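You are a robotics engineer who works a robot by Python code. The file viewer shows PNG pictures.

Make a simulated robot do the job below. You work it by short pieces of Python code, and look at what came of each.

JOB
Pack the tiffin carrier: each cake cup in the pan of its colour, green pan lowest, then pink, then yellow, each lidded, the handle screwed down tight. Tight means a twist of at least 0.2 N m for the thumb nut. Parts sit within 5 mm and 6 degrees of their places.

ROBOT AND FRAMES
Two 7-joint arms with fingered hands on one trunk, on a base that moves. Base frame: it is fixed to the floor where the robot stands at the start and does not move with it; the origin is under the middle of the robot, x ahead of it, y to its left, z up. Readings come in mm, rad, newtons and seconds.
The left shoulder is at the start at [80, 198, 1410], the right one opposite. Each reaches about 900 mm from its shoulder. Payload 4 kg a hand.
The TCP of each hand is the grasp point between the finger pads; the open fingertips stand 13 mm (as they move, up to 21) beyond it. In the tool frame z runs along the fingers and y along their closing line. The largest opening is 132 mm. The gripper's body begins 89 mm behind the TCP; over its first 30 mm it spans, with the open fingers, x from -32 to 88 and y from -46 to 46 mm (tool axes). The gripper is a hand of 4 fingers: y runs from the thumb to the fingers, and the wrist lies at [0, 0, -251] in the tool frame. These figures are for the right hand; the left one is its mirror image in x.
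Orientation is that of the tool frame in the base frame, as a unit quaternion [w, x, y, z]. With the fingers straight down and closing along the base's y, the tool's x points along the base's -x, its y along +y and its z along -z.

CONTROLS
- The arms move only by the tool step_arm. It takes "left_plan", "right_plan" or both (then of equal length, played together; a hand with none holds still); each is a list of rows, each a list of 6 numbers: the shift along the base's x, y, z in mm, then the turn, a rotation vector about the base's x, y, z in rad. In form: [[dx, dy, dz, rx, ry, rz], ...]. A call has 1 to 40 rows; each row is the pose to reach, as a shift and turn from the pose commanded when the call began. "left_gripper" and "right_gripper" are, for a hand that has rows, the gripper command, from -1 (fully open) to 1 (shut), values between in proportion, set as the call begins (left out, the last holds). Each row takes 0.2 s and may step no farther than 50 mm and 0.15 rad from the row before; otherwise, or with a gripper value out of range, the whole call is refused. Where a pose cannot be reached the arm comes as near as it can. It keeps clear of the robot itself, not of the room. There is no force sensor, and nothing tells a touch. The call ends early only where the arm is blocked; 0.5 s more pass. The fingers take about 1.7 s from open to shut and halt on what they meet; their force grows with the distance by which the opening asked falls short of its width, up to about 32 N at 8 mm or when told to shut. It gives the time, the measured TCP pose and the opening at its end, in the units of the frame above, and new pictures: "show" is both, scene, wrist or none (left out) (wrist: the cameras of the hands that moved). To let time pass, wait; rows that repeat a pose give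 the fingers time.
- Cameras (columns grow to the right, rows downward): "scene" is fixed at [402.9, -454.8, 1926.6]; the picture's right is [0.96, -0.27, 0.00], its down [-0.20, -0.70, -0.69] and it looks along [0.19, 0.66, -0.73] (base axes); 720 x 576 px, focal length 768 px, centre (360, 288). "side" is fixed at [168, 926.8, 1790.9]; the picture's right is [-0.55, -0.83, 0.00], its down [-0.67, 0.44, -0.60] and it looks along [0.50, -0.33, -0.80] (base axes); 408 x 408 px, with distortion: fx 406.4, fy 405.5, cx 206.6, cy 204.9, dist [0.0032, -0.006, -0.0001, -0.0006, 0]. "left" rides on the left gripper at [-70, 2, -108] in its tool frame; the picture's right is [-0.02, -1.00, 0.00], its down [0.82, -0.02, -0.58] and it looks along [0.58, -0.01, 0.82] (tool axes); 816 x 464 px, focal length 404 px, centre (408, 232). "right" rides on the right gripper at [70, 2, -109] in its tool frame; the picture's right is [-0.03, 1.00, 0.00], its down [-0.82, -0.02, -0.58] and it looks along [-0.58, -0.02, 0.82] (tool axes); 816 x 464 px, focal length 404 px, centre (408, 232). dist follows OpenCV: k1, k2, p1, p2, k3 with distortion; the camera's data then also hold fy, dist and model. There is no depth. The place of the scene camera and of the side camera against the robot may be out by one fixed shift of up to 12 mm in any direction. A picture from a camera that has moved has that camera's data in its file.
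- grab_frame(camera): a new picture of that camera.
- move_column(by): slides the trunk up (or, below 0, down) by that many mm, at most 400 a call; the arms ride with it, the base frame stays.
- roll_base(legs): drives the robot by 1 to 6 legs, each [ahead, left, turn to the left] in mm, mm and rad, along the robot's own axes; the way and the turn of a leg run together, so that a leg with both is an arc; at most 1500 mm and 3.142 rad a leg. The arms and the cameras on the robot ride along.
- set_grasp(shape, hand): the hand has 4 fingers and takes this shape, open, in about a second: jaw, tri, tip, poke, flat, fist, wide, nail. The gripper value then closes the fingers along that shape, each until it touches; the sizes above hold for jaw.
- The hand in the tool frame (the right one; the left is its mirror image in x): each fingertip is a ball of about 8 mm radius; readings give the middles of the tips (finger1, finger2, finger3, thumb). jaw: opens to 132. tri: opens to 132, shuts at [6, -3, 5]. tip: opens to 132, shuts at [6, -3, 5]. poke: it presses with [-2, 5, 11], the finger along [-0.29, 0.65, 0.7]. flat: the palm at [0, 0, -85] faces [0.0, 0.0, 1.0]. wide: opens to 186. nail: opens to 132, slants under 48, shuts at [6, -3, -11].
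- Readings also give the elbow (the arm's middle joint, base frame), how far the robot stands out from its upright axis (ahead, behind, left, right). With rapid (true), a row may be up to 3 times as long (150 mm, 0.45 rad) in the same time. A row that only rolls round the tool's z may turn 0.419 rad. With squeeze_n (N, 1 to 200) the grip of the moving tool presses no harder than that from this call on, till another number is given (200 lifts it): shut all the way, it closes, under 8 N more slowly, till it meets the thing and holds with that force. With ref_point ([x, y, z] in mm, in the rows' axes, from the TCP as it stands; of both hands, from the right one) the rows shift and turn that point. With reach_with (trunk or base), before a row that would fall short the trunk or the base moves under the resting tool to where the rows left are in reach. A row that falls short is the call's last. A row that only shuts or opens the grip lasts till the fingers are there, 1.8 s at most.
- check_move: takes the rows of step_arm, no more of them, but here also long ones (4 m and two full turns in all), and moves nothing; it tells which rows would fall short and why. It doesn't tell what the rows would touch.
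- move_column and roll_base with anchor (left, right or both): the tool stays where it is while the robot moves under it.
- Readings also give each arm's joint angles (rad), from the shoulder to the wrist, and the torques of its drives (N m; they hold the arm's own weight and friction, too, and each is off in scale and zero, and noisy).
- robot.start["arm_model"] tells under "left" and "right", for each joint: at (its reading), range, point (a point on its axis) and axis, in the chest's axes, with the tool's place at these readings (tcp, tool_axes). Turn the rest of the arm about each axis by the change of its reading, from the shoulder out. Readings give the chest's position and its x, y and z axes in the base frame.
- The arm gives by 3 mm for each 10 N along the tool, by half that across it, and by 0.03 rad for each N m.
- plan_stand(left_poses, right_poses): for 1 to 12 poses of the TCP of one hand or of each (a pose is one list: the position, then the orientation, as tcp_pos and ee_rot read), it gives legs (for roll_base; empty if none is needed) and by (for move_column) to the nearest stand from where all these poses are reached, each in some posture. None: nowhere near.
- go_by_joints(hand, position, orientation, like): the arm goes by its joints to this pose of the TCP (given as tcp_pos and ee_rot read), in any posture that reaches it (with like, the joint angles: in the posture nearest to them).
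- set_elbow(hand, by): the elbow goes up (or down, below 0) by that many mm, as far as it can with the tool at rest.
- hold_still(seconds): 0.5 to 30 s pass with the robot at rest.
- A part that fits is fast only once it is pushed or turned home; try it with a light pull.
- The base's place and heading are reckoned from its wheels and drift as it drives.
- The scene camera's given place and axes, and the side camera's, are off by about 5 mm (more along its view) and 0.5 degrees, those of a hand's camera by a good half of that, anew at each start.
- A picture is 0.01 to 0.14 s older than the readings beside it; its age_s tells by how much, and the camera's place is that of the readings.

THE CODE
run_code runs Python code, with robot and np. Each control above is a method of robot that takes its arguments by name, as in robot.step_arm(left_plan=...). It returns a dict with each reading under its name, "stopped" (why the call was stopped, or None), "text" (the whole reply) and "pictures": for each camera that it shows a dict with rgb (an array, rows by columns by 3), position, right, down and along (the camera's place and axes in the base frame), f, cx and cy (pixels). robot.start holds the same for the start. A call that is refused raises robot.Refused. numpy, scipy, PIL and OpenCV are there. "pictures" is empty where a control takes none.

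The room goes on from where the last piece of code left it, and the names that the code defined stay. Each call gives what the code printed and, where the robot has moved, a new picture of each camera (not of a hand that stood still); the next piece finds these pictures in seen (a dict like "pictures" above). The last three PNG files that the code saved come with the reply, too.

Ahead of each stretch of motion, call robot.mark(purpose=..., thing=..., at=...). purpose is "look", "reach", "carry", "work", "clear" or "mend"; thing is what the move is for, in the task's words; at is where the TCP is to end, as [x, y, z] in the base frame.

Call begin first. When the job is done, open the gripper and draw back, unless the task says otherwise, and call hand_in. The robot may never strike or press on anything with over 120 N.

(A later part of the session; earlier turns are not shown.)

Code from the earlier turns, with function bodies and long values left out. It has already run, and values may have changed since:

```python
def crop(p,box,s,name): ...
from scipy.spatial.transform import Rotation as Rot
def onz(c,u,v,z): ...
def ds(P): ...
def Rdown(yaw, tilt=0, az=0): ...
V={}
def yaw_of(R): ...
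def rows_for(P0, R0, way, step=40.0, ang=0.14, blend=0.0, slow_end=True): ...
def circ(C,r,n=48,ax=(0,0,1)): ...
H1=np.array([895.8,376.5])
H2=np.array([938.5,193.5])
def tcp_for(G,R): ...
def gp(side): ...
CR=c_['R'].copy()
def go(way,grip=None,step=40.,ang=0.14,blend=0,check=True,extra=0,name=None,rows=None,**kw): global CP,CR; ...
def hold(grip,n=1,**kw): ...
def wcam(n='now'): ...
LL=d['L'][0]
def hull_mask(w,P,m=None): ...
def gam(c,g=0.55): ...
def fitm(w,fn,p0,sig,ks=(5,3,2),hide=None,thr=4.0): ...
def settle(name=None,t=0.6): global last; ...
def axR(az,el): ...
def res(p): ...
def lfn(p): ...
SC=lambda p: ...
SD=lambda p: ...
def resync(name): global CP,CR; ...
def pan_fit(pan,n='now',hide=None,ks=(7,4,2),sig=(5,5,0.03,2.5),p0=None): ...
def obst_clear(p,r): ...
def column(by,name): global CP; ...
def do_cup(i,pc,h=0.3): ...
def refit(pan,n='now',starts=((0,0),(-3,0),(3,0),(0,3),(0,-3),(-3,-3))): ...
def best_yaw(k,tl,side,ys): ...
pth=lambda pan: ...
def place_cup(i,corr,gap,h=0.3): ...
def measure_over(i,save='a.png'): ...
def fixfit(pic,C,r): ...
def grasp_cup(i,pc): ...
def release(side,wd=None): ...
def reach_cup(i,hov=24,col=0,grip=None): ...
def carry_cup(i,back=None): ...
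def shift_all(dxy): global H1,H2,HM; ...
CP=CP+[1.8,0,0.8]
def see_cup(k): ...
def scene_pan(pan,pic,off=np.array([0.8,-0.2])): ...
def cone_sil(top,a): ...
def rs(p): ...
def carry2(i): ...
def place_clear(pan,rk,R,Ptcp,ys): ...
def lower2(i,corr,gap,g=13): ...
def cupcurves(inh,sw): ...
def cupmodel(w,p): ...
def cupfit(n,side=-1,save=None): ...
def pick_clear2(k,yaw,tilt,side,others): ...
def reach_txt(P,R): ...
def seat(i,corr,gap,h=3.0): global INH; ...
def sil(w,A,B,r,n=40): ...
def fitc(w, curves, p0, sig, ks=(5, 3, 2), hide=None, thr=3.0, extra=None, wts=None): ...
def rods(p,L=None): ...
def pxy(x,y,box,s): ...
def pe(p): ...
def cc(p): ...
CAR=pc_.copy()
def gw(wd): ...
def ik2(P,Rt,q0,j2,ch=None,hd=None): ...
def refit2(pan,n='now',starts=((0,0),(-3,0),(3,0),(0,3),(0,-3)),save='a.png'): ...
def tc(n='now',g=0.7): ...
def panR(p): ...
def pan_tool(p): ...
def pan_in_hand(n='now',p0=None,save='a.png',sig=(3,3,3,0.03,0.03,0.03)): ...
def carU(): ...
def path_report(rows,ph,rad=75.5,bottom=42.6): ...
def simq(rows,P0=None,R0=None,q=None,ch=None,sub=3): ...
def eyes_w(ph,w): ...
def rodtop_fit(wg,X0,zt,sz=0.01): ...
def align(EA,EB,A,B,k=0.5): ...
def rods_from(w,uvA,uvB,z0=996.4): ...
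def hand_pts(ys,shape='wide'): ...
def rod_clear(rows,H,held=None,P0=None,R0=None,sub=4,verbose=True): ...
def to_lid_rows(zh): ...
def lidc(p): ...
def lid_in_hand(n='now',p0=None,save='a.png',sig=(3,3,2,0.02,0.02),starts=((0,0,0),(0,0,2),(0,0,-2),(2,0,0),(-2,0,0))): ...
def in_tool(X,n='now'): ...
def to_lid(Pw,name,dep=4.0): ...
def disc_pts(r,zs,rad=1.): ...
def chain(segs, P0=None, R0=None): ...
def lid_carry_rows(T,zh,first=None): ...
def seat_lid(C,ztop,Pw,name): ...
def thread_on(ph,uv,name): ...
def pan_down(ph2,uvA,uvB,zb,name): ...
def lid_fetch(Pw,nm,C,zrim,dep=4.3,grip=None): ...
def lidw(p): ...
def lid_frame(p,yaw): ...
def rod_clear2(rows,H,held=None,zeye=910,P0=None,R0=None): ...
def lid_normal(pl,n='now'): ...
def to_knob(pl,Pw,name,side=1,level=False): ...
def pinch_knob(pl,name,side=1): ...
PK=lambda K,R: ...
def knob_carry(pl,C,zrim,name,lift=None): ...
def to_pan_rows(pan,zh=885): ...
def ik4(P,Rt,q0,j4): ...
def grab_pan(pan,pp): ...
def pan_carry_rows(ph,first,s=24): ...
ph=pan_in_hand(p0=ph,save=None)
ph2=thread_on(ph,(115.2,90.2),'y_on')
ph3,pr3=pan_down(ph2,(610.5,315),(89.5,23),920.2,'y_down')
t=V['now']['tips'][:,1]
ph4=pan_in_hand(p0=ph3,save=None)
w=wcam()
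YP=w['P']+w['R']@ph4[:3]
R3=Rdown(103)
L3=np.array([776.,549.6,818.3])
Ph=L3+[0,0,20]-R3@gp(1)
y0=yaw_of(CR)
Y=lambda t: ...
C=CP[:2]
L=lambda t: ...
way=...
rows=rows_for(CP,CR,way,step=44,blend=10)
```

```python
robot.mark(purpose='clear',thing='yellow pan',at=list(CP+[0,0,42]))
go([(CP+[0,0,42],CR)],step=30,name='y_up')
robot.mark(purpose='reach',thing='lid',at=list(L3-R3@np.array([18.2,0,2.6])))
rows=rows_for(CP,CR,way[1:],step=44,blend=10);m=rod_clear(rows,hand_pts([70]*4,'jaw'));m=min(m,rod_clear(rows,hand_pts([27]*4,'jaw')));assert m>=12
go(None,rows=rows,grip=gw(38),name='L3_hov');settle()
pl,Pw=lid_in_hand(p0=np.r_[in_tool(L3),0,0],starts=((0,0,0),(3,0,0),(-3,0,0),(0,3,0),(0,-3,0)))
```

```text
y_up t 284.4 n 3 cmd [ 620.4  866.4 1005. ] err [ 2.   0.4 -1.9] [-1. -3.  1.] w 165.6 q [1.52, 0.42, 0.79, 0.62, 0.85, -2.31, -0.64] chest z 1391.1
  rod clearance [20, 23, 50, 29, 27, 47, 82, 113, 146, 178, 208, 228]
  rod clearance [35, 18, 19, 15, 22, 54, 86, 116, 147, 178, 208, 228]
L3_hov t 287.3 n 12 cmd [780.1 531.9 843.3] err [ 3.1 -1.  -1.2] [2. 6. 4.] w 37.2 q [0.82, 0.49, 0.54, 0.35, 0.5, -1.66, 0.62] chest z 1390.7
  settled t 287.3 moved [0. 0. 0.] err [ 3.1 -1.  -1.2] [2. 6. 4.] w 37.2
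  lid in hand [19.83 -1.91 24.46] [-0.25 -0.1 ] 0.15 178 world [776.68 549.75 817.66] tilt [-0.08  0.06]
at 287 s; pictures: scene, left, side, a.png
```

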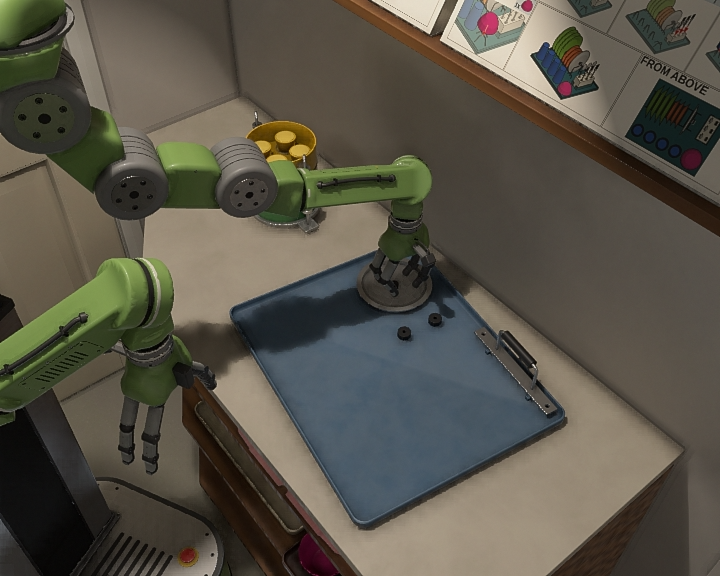

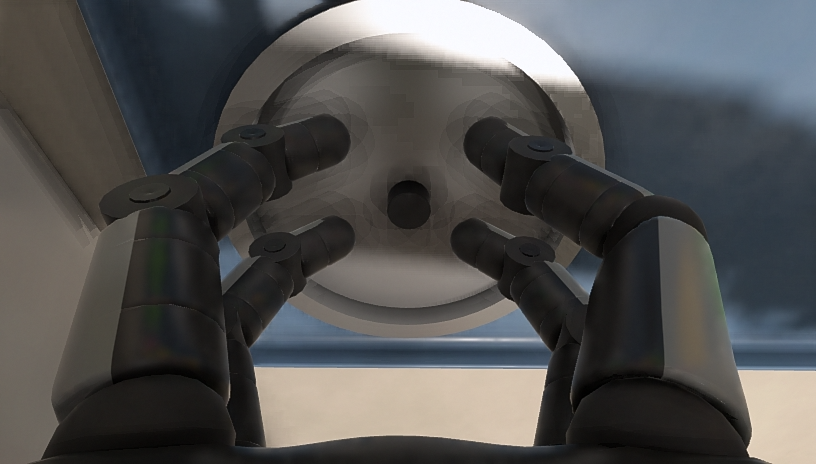

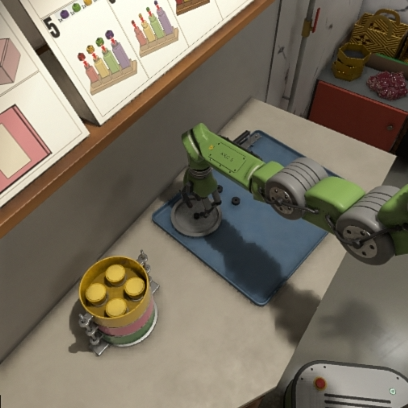

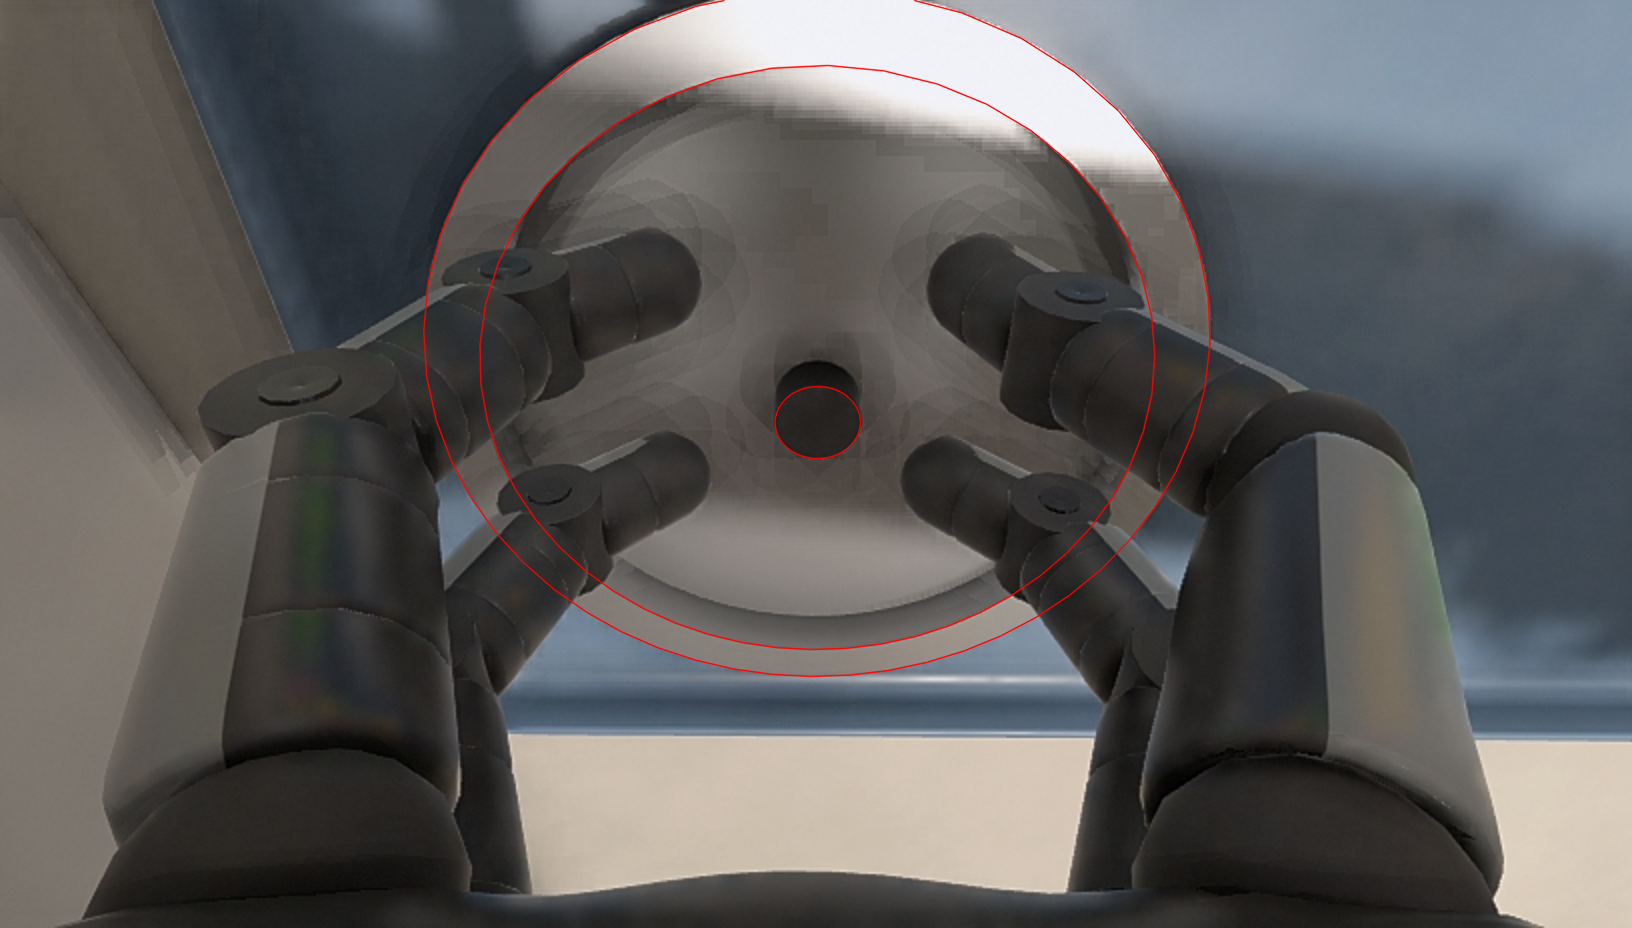

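```python
KZ=2.4
Pw[2]=818.0
pl,Pw=to_knob(pl,Pw,'L3_at',level=True)
def pinch_knob(pl,name,side=1):
    e=np.array([pl[0]-18.2*side,pl[1],max(0,pl[2]-2.6)])
    if abs(e[0])>1.2 or pl[2]>3.9 or abs(e[1])>2.2: go([(CP+CR@(e*[0.8,0.5,1]),CR)],step=5);settle();pl,Pw=lid_in_hand(p0=pl-np.r_[e*[0.8,0.5,1],0,0],save=None)
    assert pl[2]<4.0 and abs(pl[0]-18.2*side)<1.6
    hold(gw(6),n=4,squeeze_n=18,name=name);settle();print(V['now']['tips']);return lid_in_hand(p0=pl)
pl,Pw=pinch_knob(pl,'L3_grip')
```

```text
L3_at t 288.3 n 3 cmd [779.2 532.5 821. ] err [ 2.4 -1.6  0.1] [ 1. -3.  2.] w 37.6 q [0.82, 0.55, 0.44, 0.34, 0.46, -1.57, 0.58] chest z 1391.4
  settled t 288.3 moved [0. 0. 0.] err [ 2.4 -1.6  0.1] [ 1. -3.  2.] w 37.6
  lid in hand [19.33 -1.71  3.46] [0.21 0.12] 0.14 174 world [775.57 549.37 817.71] tilt [-0.07  0.15]
L3_grip t 289.6 n 4 cmd [779.2 532.5 821. ] err [ 3.  -2.1 -1. ] [ 1. -1.  3.] w 10.5 q [0.82, 0.55, 0.44, 0.34, 0.46, -1.57, 0.58] chest z 1390.5
  settled t 289.6 moved [0. 0. 0.] err [ 3.  -2.1 -1. ] [ 1. -1.  3.] w 10.5
[[-16.7   4.9   0.4]
 [ 17.6  11.7   4.2]
 [ 18.  -16.    3.9]
 [-19.   -4.6   2. ]]
  lid in hand [19.83 -0.97  2.42] [0.17 0.1 ] 0.14 160 world [776.74 549.52 817.61] tilt [-0.13  0.13]
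at 290 s; pictures: scene, left, side, a.png
```

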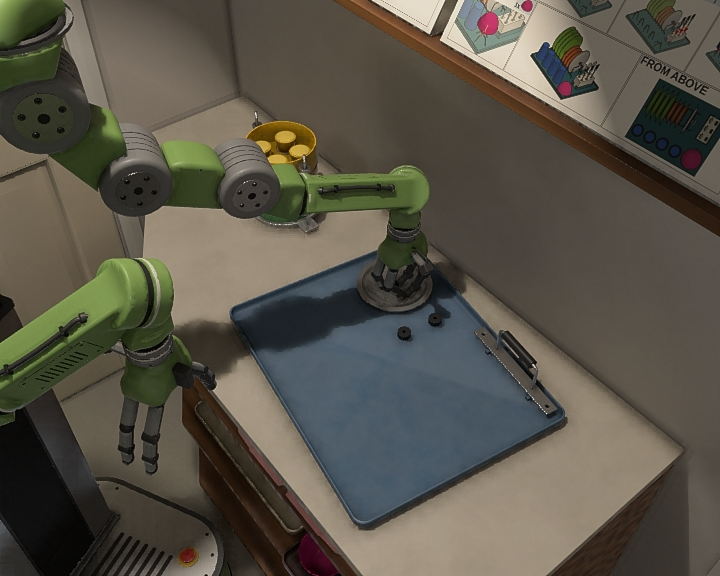

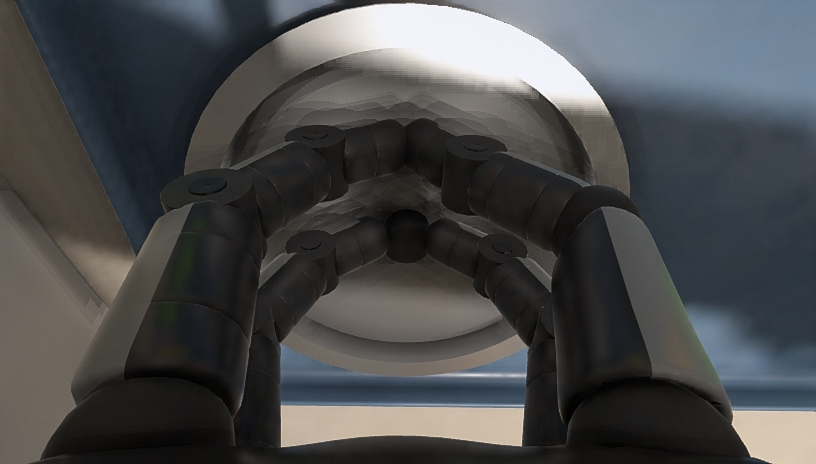

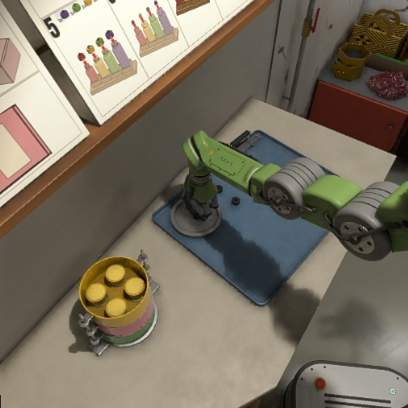

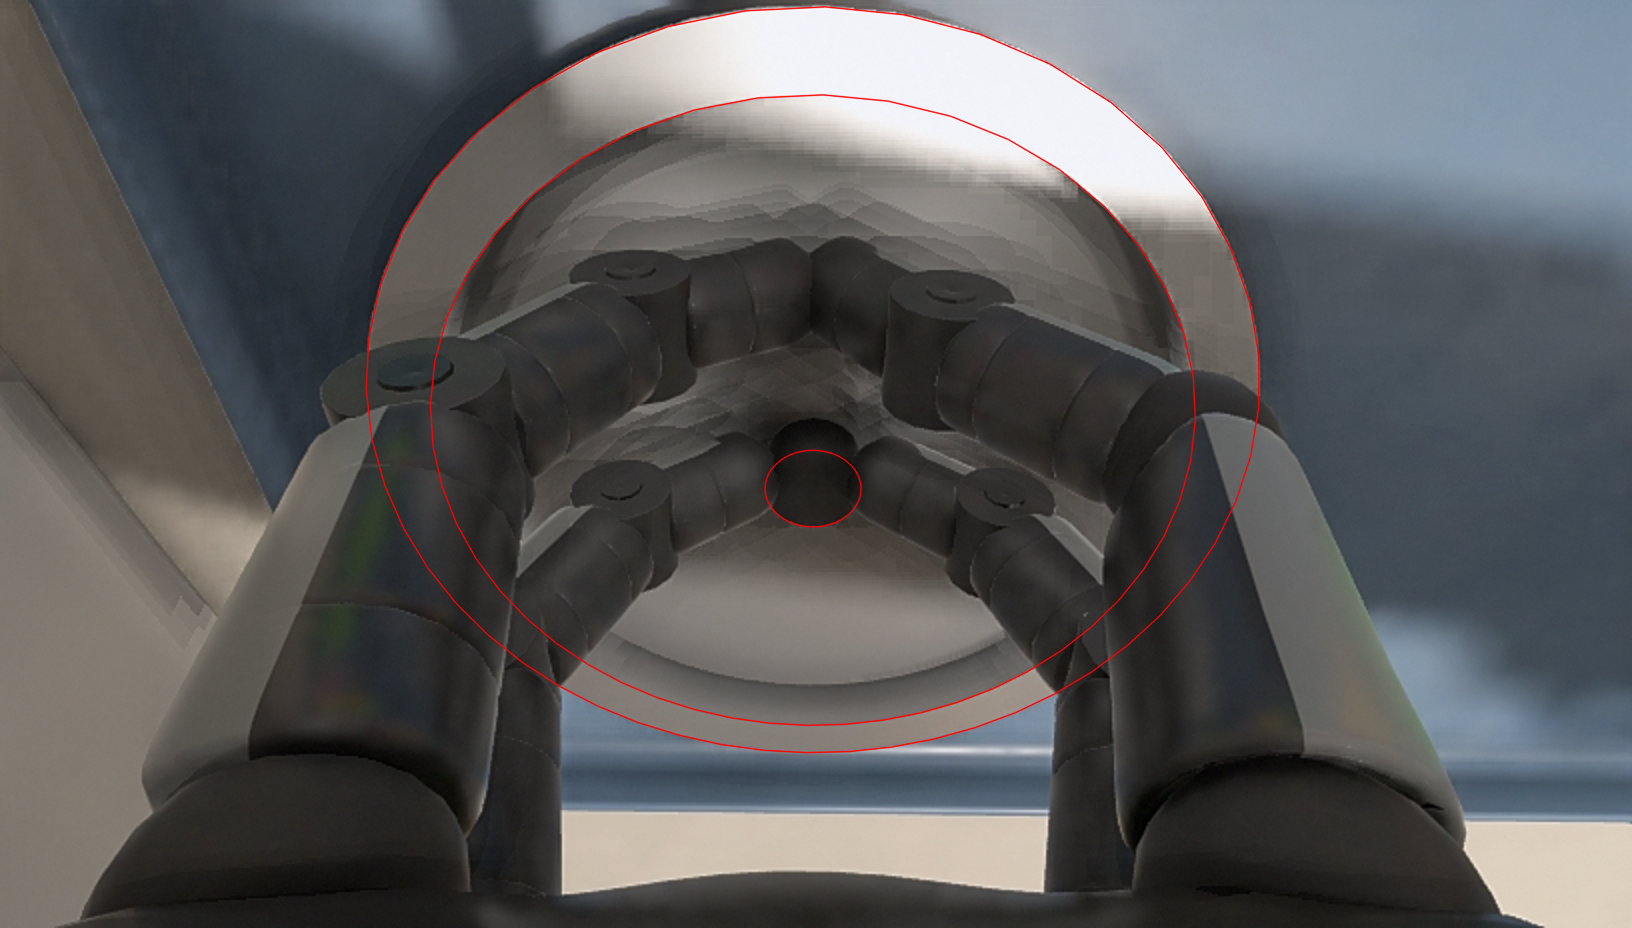

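```python
robot.mark(purpose='carry',thing='lid',at=[625.6,848.,978.])
go([(CP+[0,0,10],CR),(CP+[-2,4,30],CR)],blend=3,step=12,name='L3_lift');settle();print(V['now']['tips'][1:3]);pl,Pw=lid_in_hand(p0=pl,save=None)
```

```text
L3_lift t 291.0 n 4 cmd [777.2 536.5 851. ] err [ 2.3 -1.9 -3.7] [-3. -1.  2.] w 10.2 q [0.83, 0.46, 0.59, 0.36, 0.51, -1.68, 0.61] chest z 1390.4
  settled t 291.0 moved [0. 0. 0.] err [ 2.3 -1.9 -3.7] [-3. -1.  2.] w 10.2
[[ 18.2  13.2   3.3]
 [ 18.  -16.    3.9]]
  lid in hand [19.95 -0.68  2.68] [ 0.   -0.01] 0.14 175 world [774.31 553.92 844.59] tilt [ 0.04 -0.19]
at 291 s; pictures: scene, left, side
```

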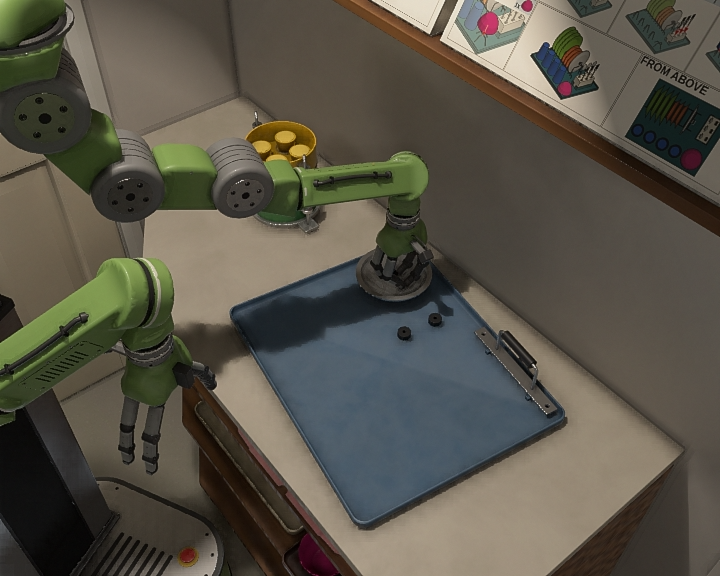

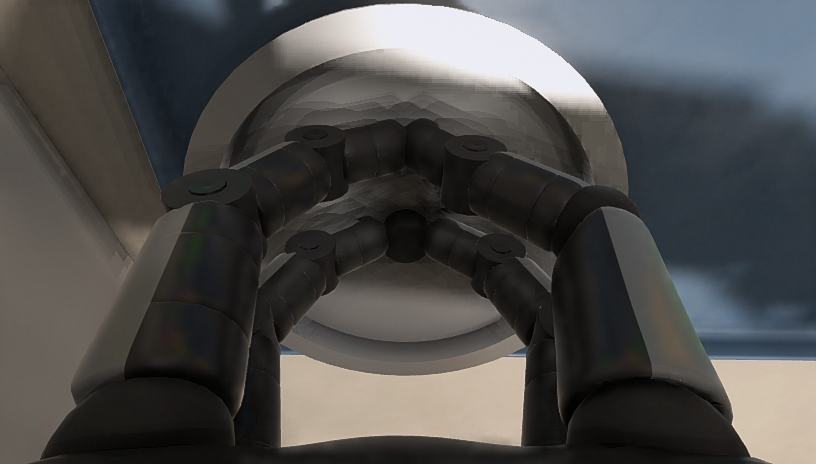

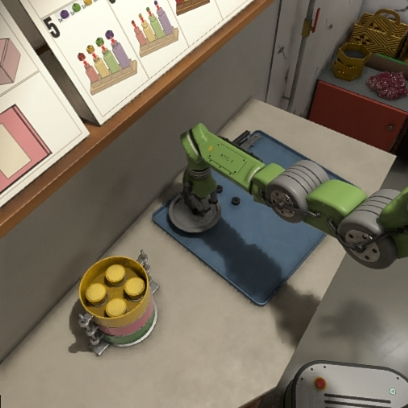

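```python
CY=np.array([621.5,866.1])
def knob_carry(pl,C,zrim,name):
    T=np.array(C)-(CR@pl[:3])[:2];C0=CP[:2];L=lambda t:C0+t*(T-C0);D=np.linalg.norm(T-C0);tt=max(0.03,(D-205)/D)
    way=[(np.r_[L(tt*0.55),985],CR),(np.r_[L(tt),1037],CR),(np.r_[L(0.92),1037],CR),(np.r_[T,1031],CR)]
    rows=chain([(way,dict(step=34,blend=12)),([(np.r_[T,zrim+3+16.5+pl[2]],CR)],dict(step=22))])
    held=disc_pts(75,(1,6,12))+np.r_[pl[:3],0];m=rod_clear(rows,hand_pts([14]*4,'jaw'),held);assert m>=12;print('  j2',simq(rows)[:,1].min())
    go(None,rows=rows,name=name);settle();print(V['now']['tips'][1:3]);pl,Pw=lid_in_hand(p0=pl);return pl,Pw
pl,Pw=knob_carry(pl,CY,972.0,'L3_over')
```

```text
rod clearance [162, 145, 128, 111, 93, 68, 45, 27, 25, 25, 25, 25, 22, 23, 16, 14, 14]
  j2 0.17971090157433514
L3_over t 294.9 n 17 cmd [626.6 846.8 994.2] err [ 1.3  0.5 -2.3] [-4. -2.  1.] w 10.2 q [1.49, 0.34, 0.95, 0.49, 0.8, -2.23, 0.24] chest z 1386.0
  settled t 294.9 moved [-0.  -0.1  0.1] err [ 1.3  0.4 -2.2] [-3. -2.  1.] w 10.2
[[ 18.2  13.2   3.3]
 [ 17.8 -13.2   3.8]]
  lid in hand [20.18 -0.56  2.75] [-0.03 -0.02] 0.17 167 world [622.8  866.72 989.12] tilt [ 0.13 -0.2 ]
at 295 s; pictures: scene, left, side, a.png
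```

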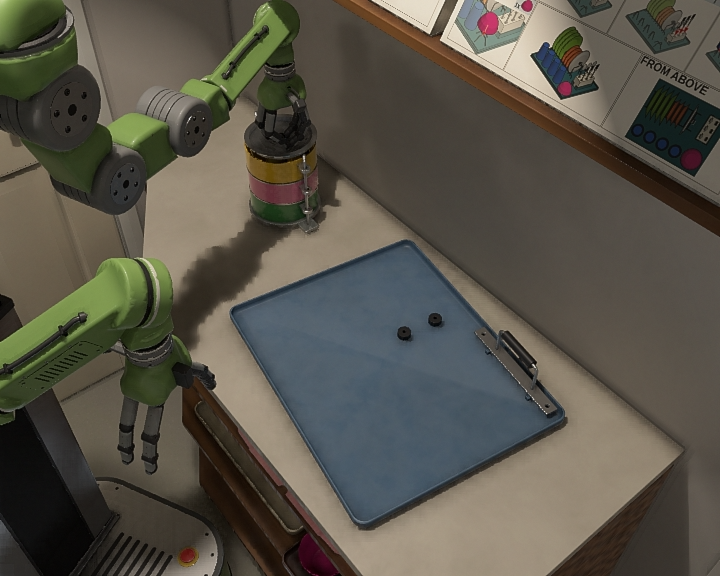

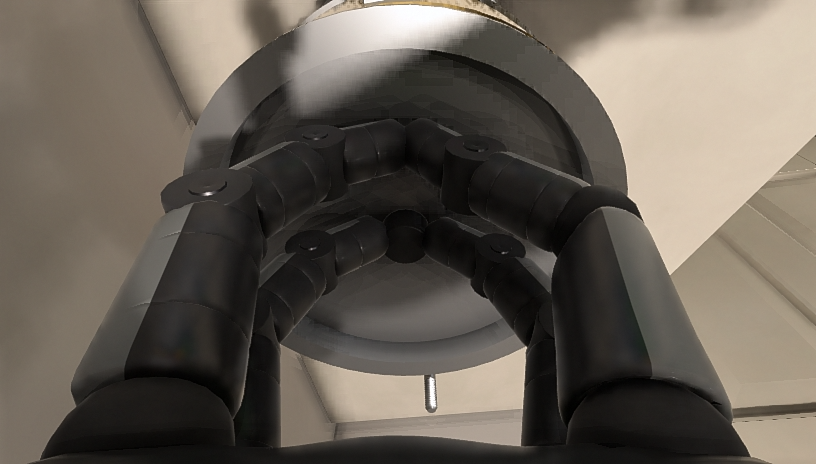

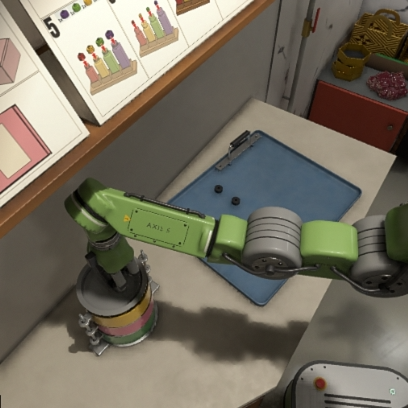

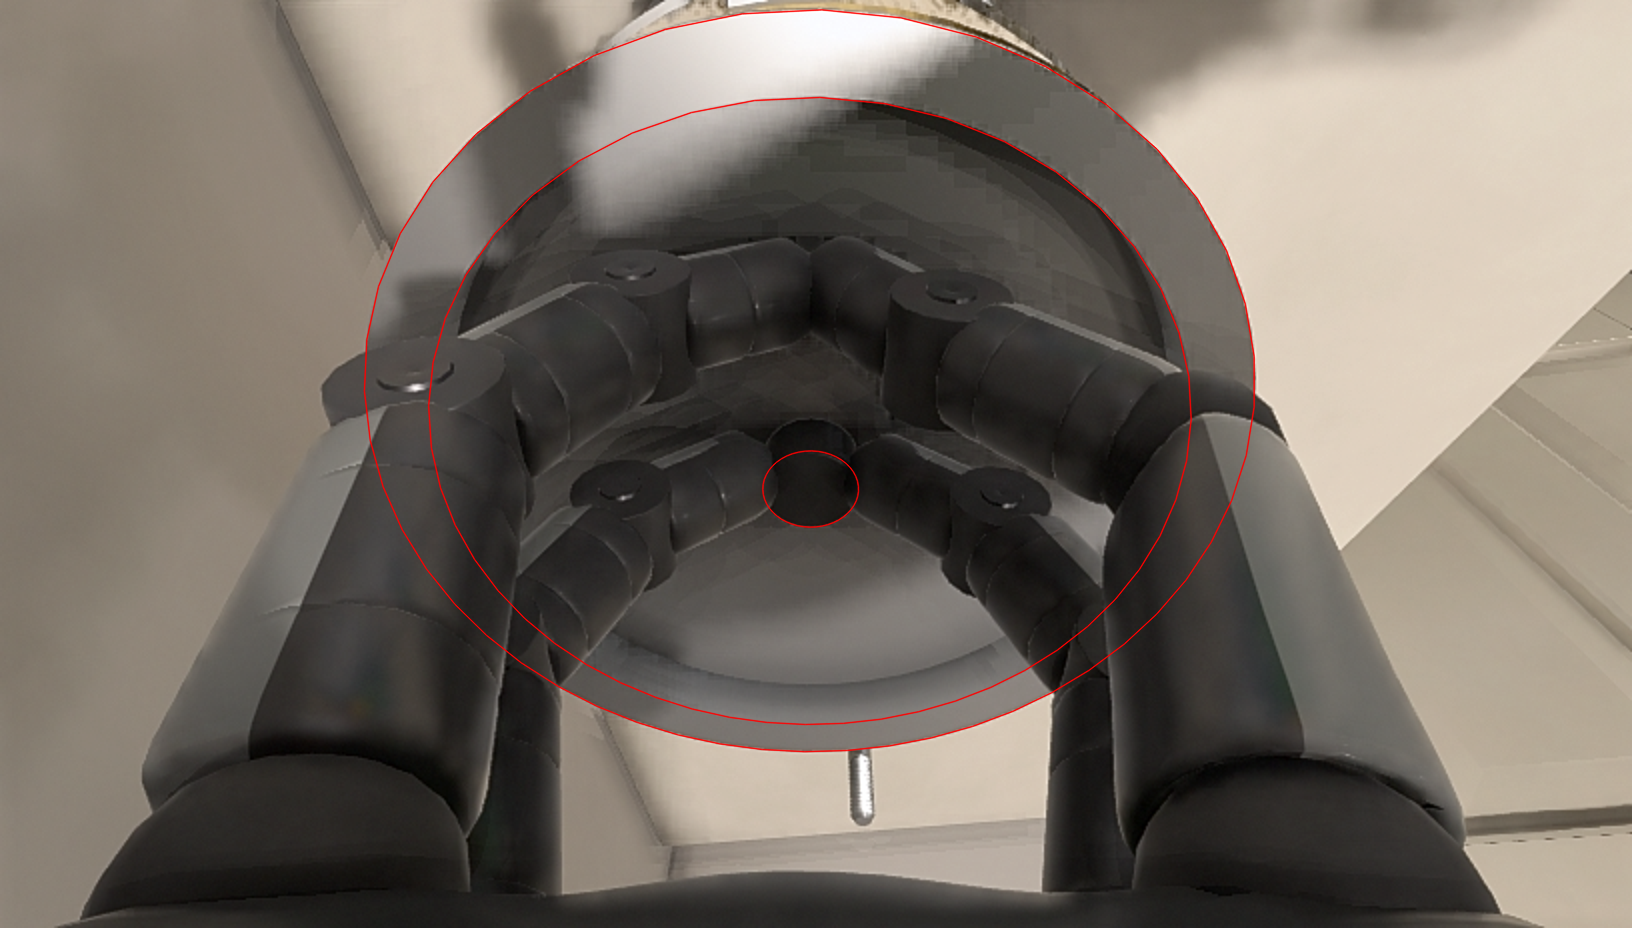

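```python
w=wcam();A,B=rods(CAR);print(onz(w,431,408.5,996.2),A)
err=V['now']['P0']-CP;dxy=CY-Pw[:2]+0.5*err[:2];dz=974.8-Pw[2]+0.6*err[2];print(dxy,dz)
go(None,rows=[[float(v) for v in np.r_[dxy,z,0,0,0]] for z in(-1,-4.5,dz+4.5,dz)],name='L3_in');settle()
pl,Pw=lid_in_hand(p0=pl,save=None);print(V['now']['tq']-V['L3_over']['tq'])
sc=SC(robot.grab_frame(camera='scene')['pictures']['scene']);crop(gam(sc,0.8),(235,100,335,245),7,'b.png')
```

```text
[588.89 951.57 996.2 ] [588.93 952.91]
[-0.67 -0.43] -15.654004058333499
L3_in t 296.1 n 4 cmd [626.  846.4 978.5] err [ 3.2 -0.8 -0.8] [-2. -2.  2.] w 10.2 q [1.48, 0.33, 0.92, 0.51, 0.77, -2.19, 0.21] chest z 1386.1
  settled t 296.1 moved [0. 0. 0.] err [ 3.2 -0.8 -0.8] [-2. -2.  2.] w 10.2
  lid in hand [20.22 -0.55  2.68] [0.12 0.17] 0.2 171 world [624.11 865.11 974.95] tilt [-0.01 -0.  ]
[-0.65 -0.69 -0.68 -0.84  0.01  0.11  0.02]
at 296 s; pictures: scene, left, side, b.png
```

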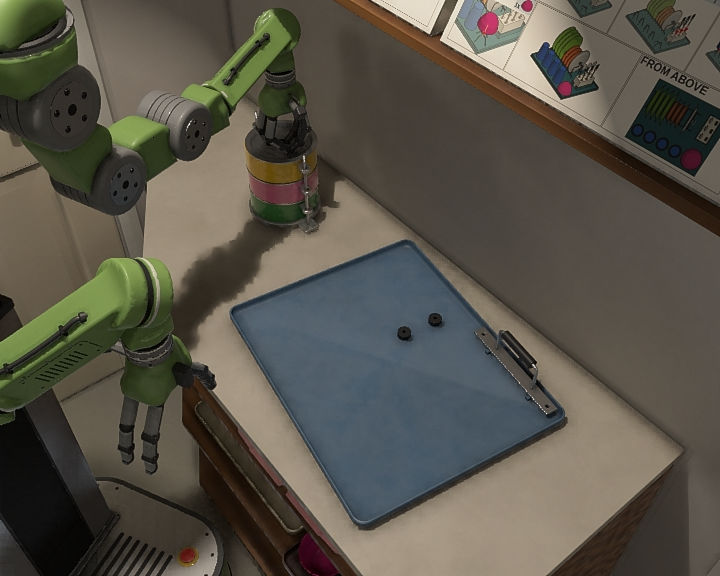

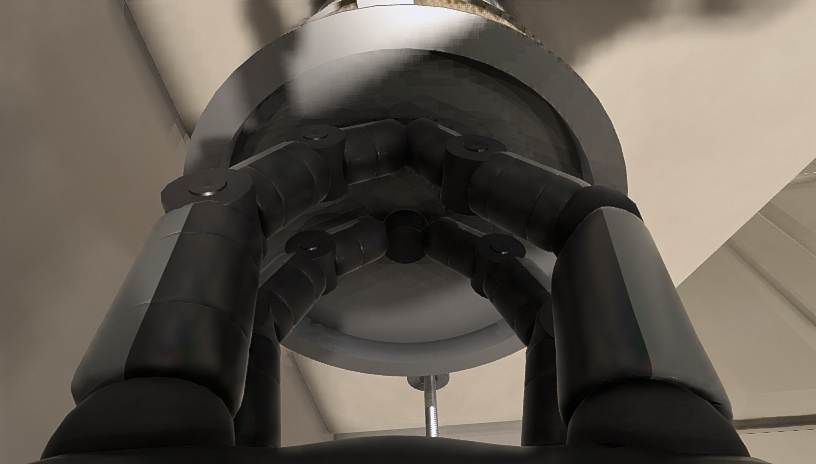

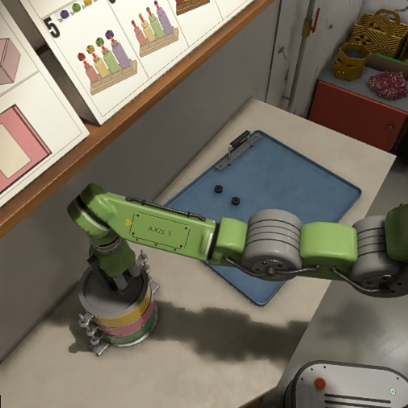

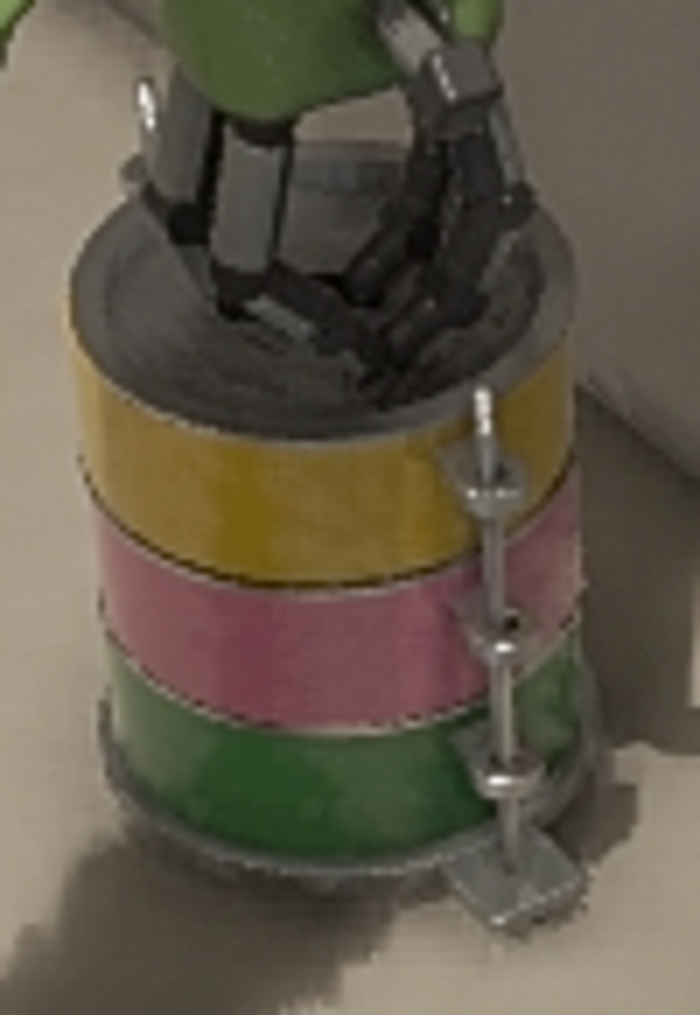

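```python
w=gam(wcam(),0.8);w.pop('sm');ty=w['R'][:2,1];hide=hull_mask(w,circ(Pw,76.5))
o=fitc(w,lambda p:sil(w,np.r_[A+p[0]*ty,965],np.r_[A+p[0]*ty,988],2.94),[0.],[3],ks=(6,3,2),hide=hide);print('rod A off along',ty,o)
o2=fitm(w,lambda p:[(np.r_[p[:2],962.8],10.7)],A,[3,3],ks=(6,3,2),hide=hide,thr=2);print('eye A',o2)
u,n=carU();Ar=A+o[0][0]*ty;print('lid centre off the rod line (n):',(Pw[:2]-Ar)@n,' off the yellow pan:',Pw[:2]-(o2[0]-LL*u))
crop(gam(wcam('G4_rel'),0.6),(0,0,330,300),4,'a.png');crop(gam(wcam('Y3_hov'),0.6),(0,20,320,330),4,'b.png')
sc=SC(robot.grab_frame(camera='scene')['pictures']['scene']);crop(gam(sc,0.7),(460,315,570,430),9,'c.png')
```

```text
rod A off along [0.97 0.23] (array([0.26]), 0.15, 73, [40, 36])
eye A (array([589.29, 954.66]), 0.23, 16)
lid centre off the rod line (n): 2.939673923393195  off the yellow pan: [ 2.85 -1.24]
at 296 s; pictures: a.png, b.png, c.png
```

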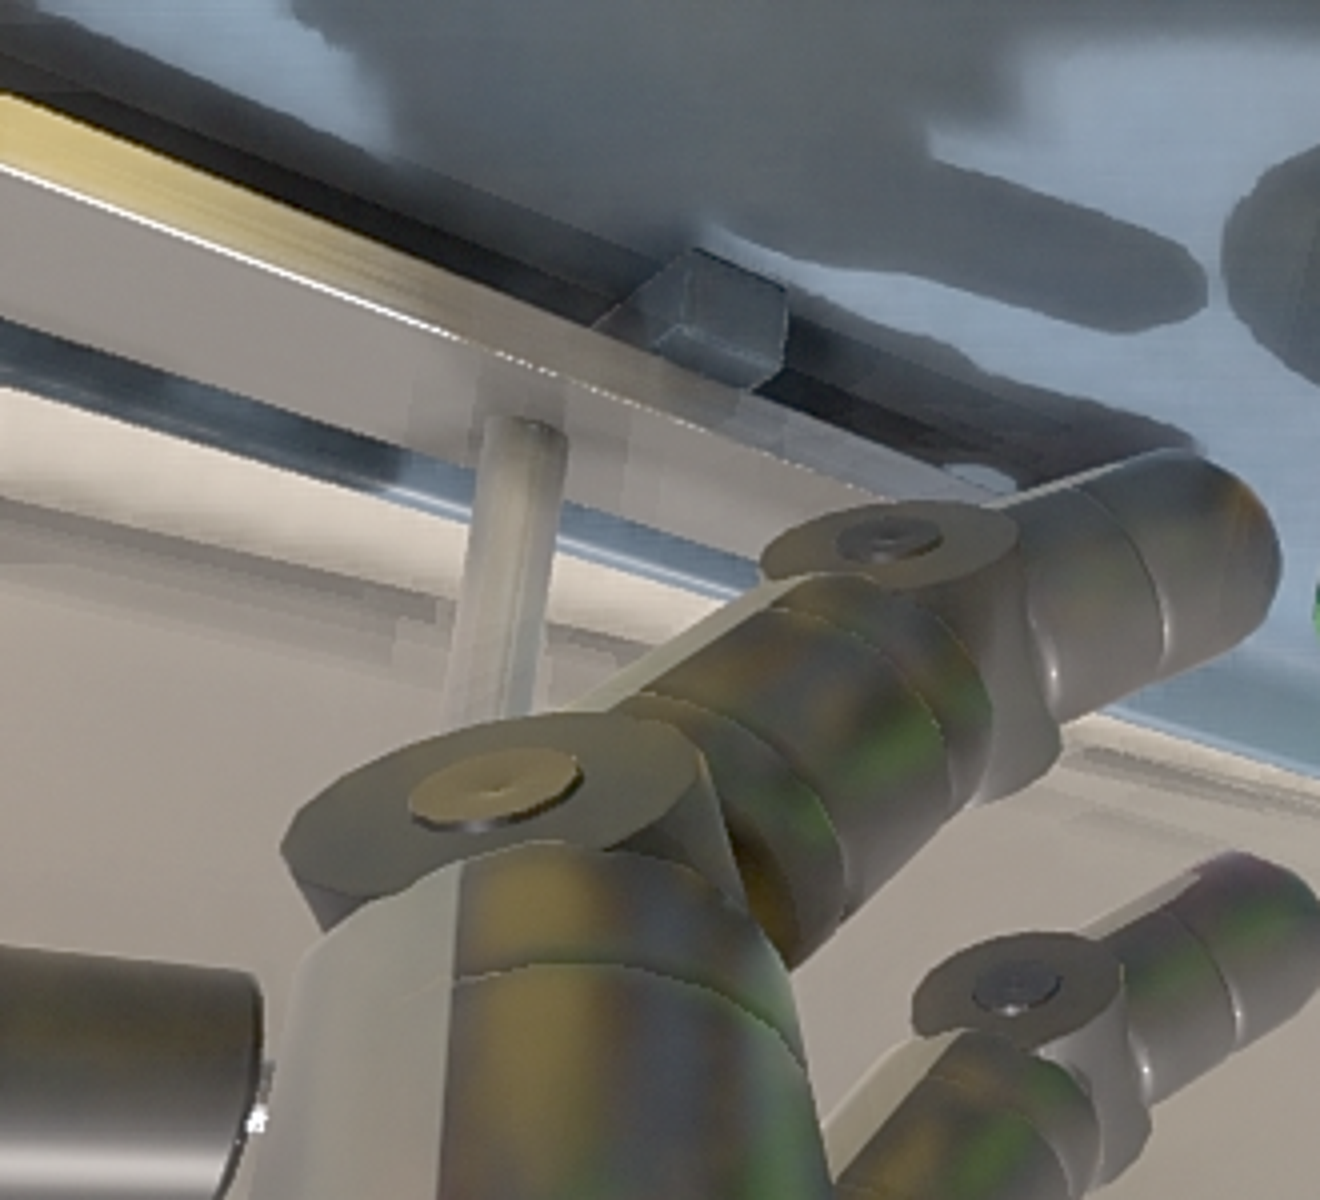

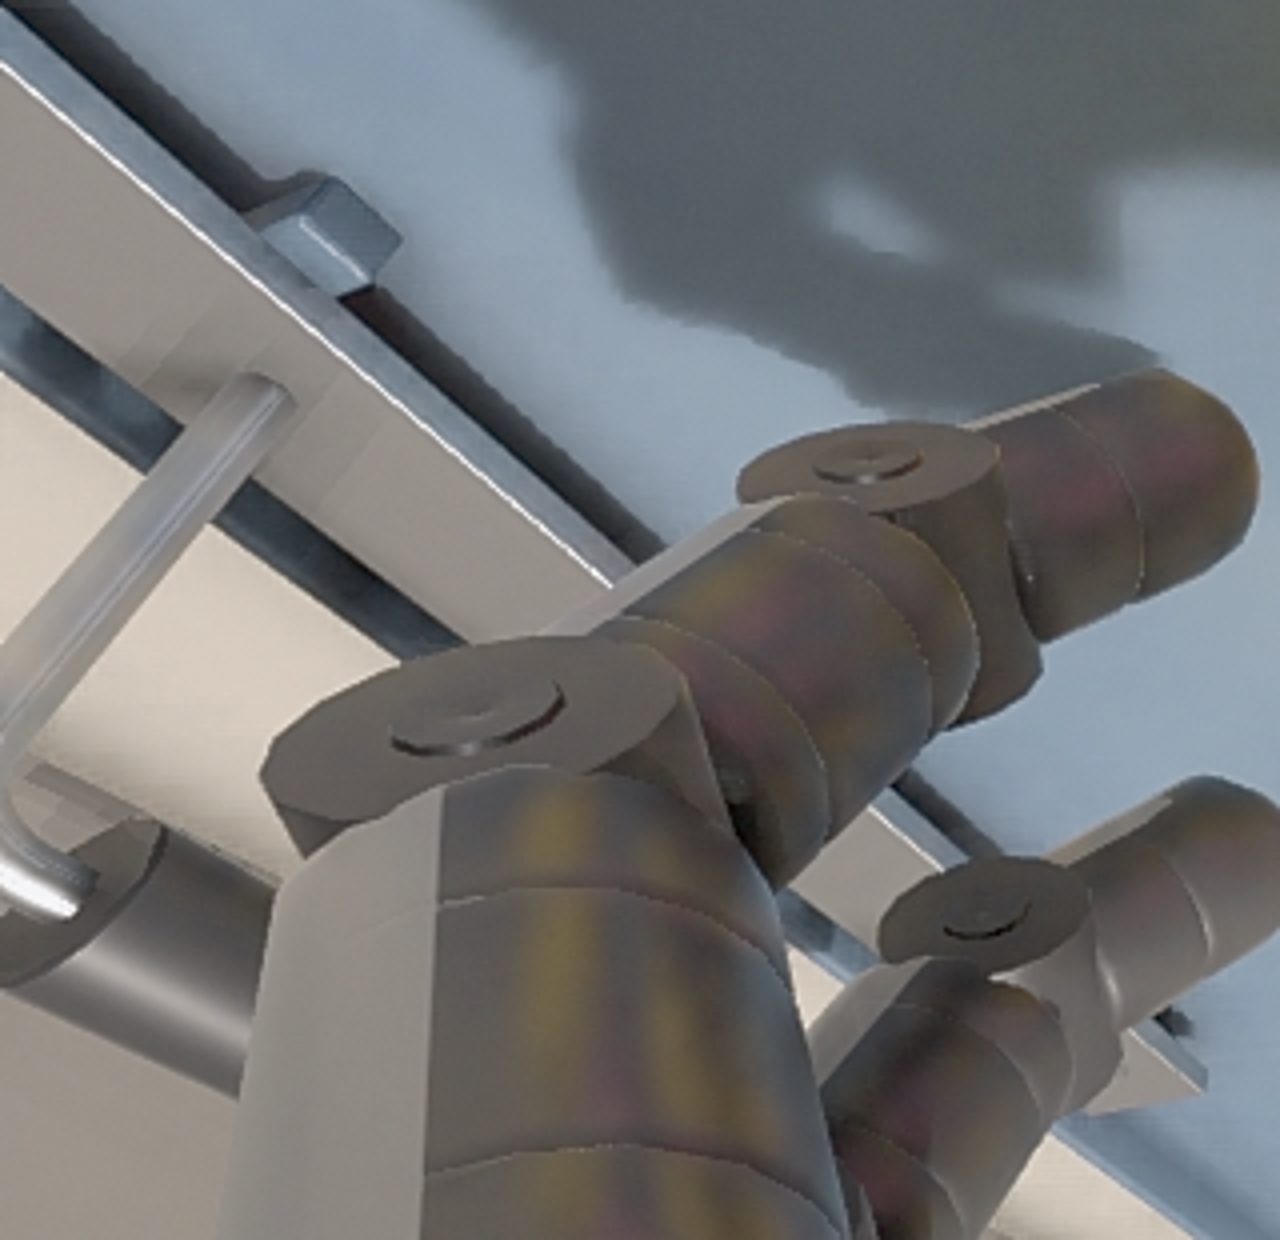

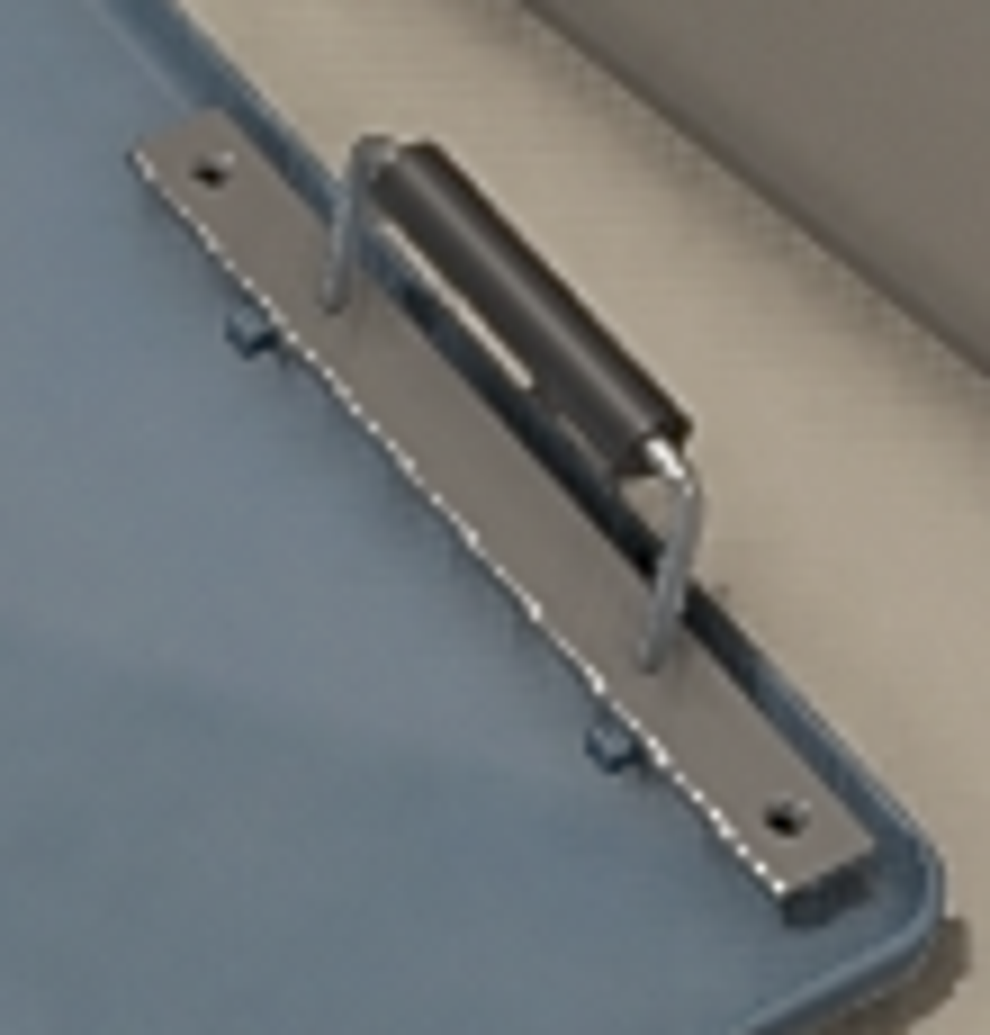

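```python
go([(CP+np.r_[-2.6*n+0.3*u,0.3],CR)],step=5,name='L3_nudge');settle()
robot.mark(purpose='clear',thing='lid',at=list(CP+[0,0,50]))
hold(gw(44),name='L3_rel');settle();print(V['now']['tips'][:,1]);pl,Pw=lid_in_hand(p0=pl,save=None)
w=gam(wcam(),0.8);w.pop('sm');hide=hull_mask(w,circ(Pw,76.5))
o=fitc(w,lambda p:sil(w,np.r_[A+p[0]*ty,965],np.r_[A+p[0]*ty,988],2.94),[0.],[3],ks=(6,3,2),hide=hide);Ar=A+o[0][0]*ty;print(o,'lid off the rod line',(Pw[:2]-Ar)@n,'along',(Pw[:2]-CAR[:2])@u)
# handle reach study
HMc=0.5*(np.array(H1)+np.array(H2))+[0.6,-0.6];print(HMc,last['chest position'])
def Rh(yaw,lean): return Rdown(yaw,lean,yaw-90)
hd=last['robot x, y, heading'][2];ch=np.array(last['chest position']);S=ch+Rot.from_euler('z',hd).apply([78.5,196.3,0]);print(S)
for lean in(20,25,30,35,40):
    R=Rh(103.1,lean);P=np.r_[HMc,874]-R@[0,0,5];W=P-251*R[:,2];R2=Rh(109.9,lean);P2=np.r_[CAR[:2],1062]-R2@[0,0,5];W2=P2-251*R2[:,2]
    print(lean,'pick',np.round(W-S),round(np.linalg.norm(W-S)),'place',np.round(W2-S),round(np.linalg.norm(W2-S)),np.round(ds(W2)))
```

```text
L3_nudge t 296.6 n 1 cmd [623.4 845.8 978.8] err [ 3.2 -0.8 -1.4] [-1. -4.  2.] w 10.2 q [1.49, 0.32, 0.93, 0.51, 0.77, -2.19, 0.21] chest z 1386.1
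  settled t 296.6 moved [0. 0. 0.] err [ 3.2 -0.8 -1.4] [-1. -4.  2.] w 10.2
L3_rel t 297.9 n 1 cmd [623.4 845.8 978.8] err [ 3.1 -1.2 -2.3] [-1. -1.  2.] w 39.1 q [1.49, 0.32, 0.92, 0.51, 0.77, -2.19, 0.22] chest z 1386.7
  settled t 297.9 moved [0. 0. 0.] err [ 3.1 -1.2 -2.3] [-1. -1.  2.] w 39.1
[ 22.1  26.4 -25.3 -25.5]
  lid in hand [20.18  0.08  2.97] [0.12 0.1 ] 0.17 184 world [622.04 864.23 973.55] tilt [-0.07 -0.  ]
(array([-0.03]), 0.18, 60, [40, 28]) lid off the rod line 0.9810114694879444 along -0.7400978714428119
[918.55 284.2 ] [62.7, 370.8, 1386.7]
[ 249.89  469.06 1386.7 ]
20 pick [ 583. -205. -272.] 675 place [289. 366. -84.] 473 [ 822.  558. 1303.]
25 pick [ 563. -209. -281.] 663 place [269. 359. -93.] 458 [ 801.  559. 1294.]
30 pick [ 544. -214. -291.] 653 place [ 251.  352. -103.] 444 [ 782.  560. 1284.]
35 pick [ 526. -218. -303.] 645 place [ 233.  346. -115.] 432 [ 763.  561. 1272.]
40 pick [ 508. -222. -317.] 639 place [ 216.  340. -129.] 423 [ 745.  562. 1258.]
at 298 s; pictures: scene, left, side
```

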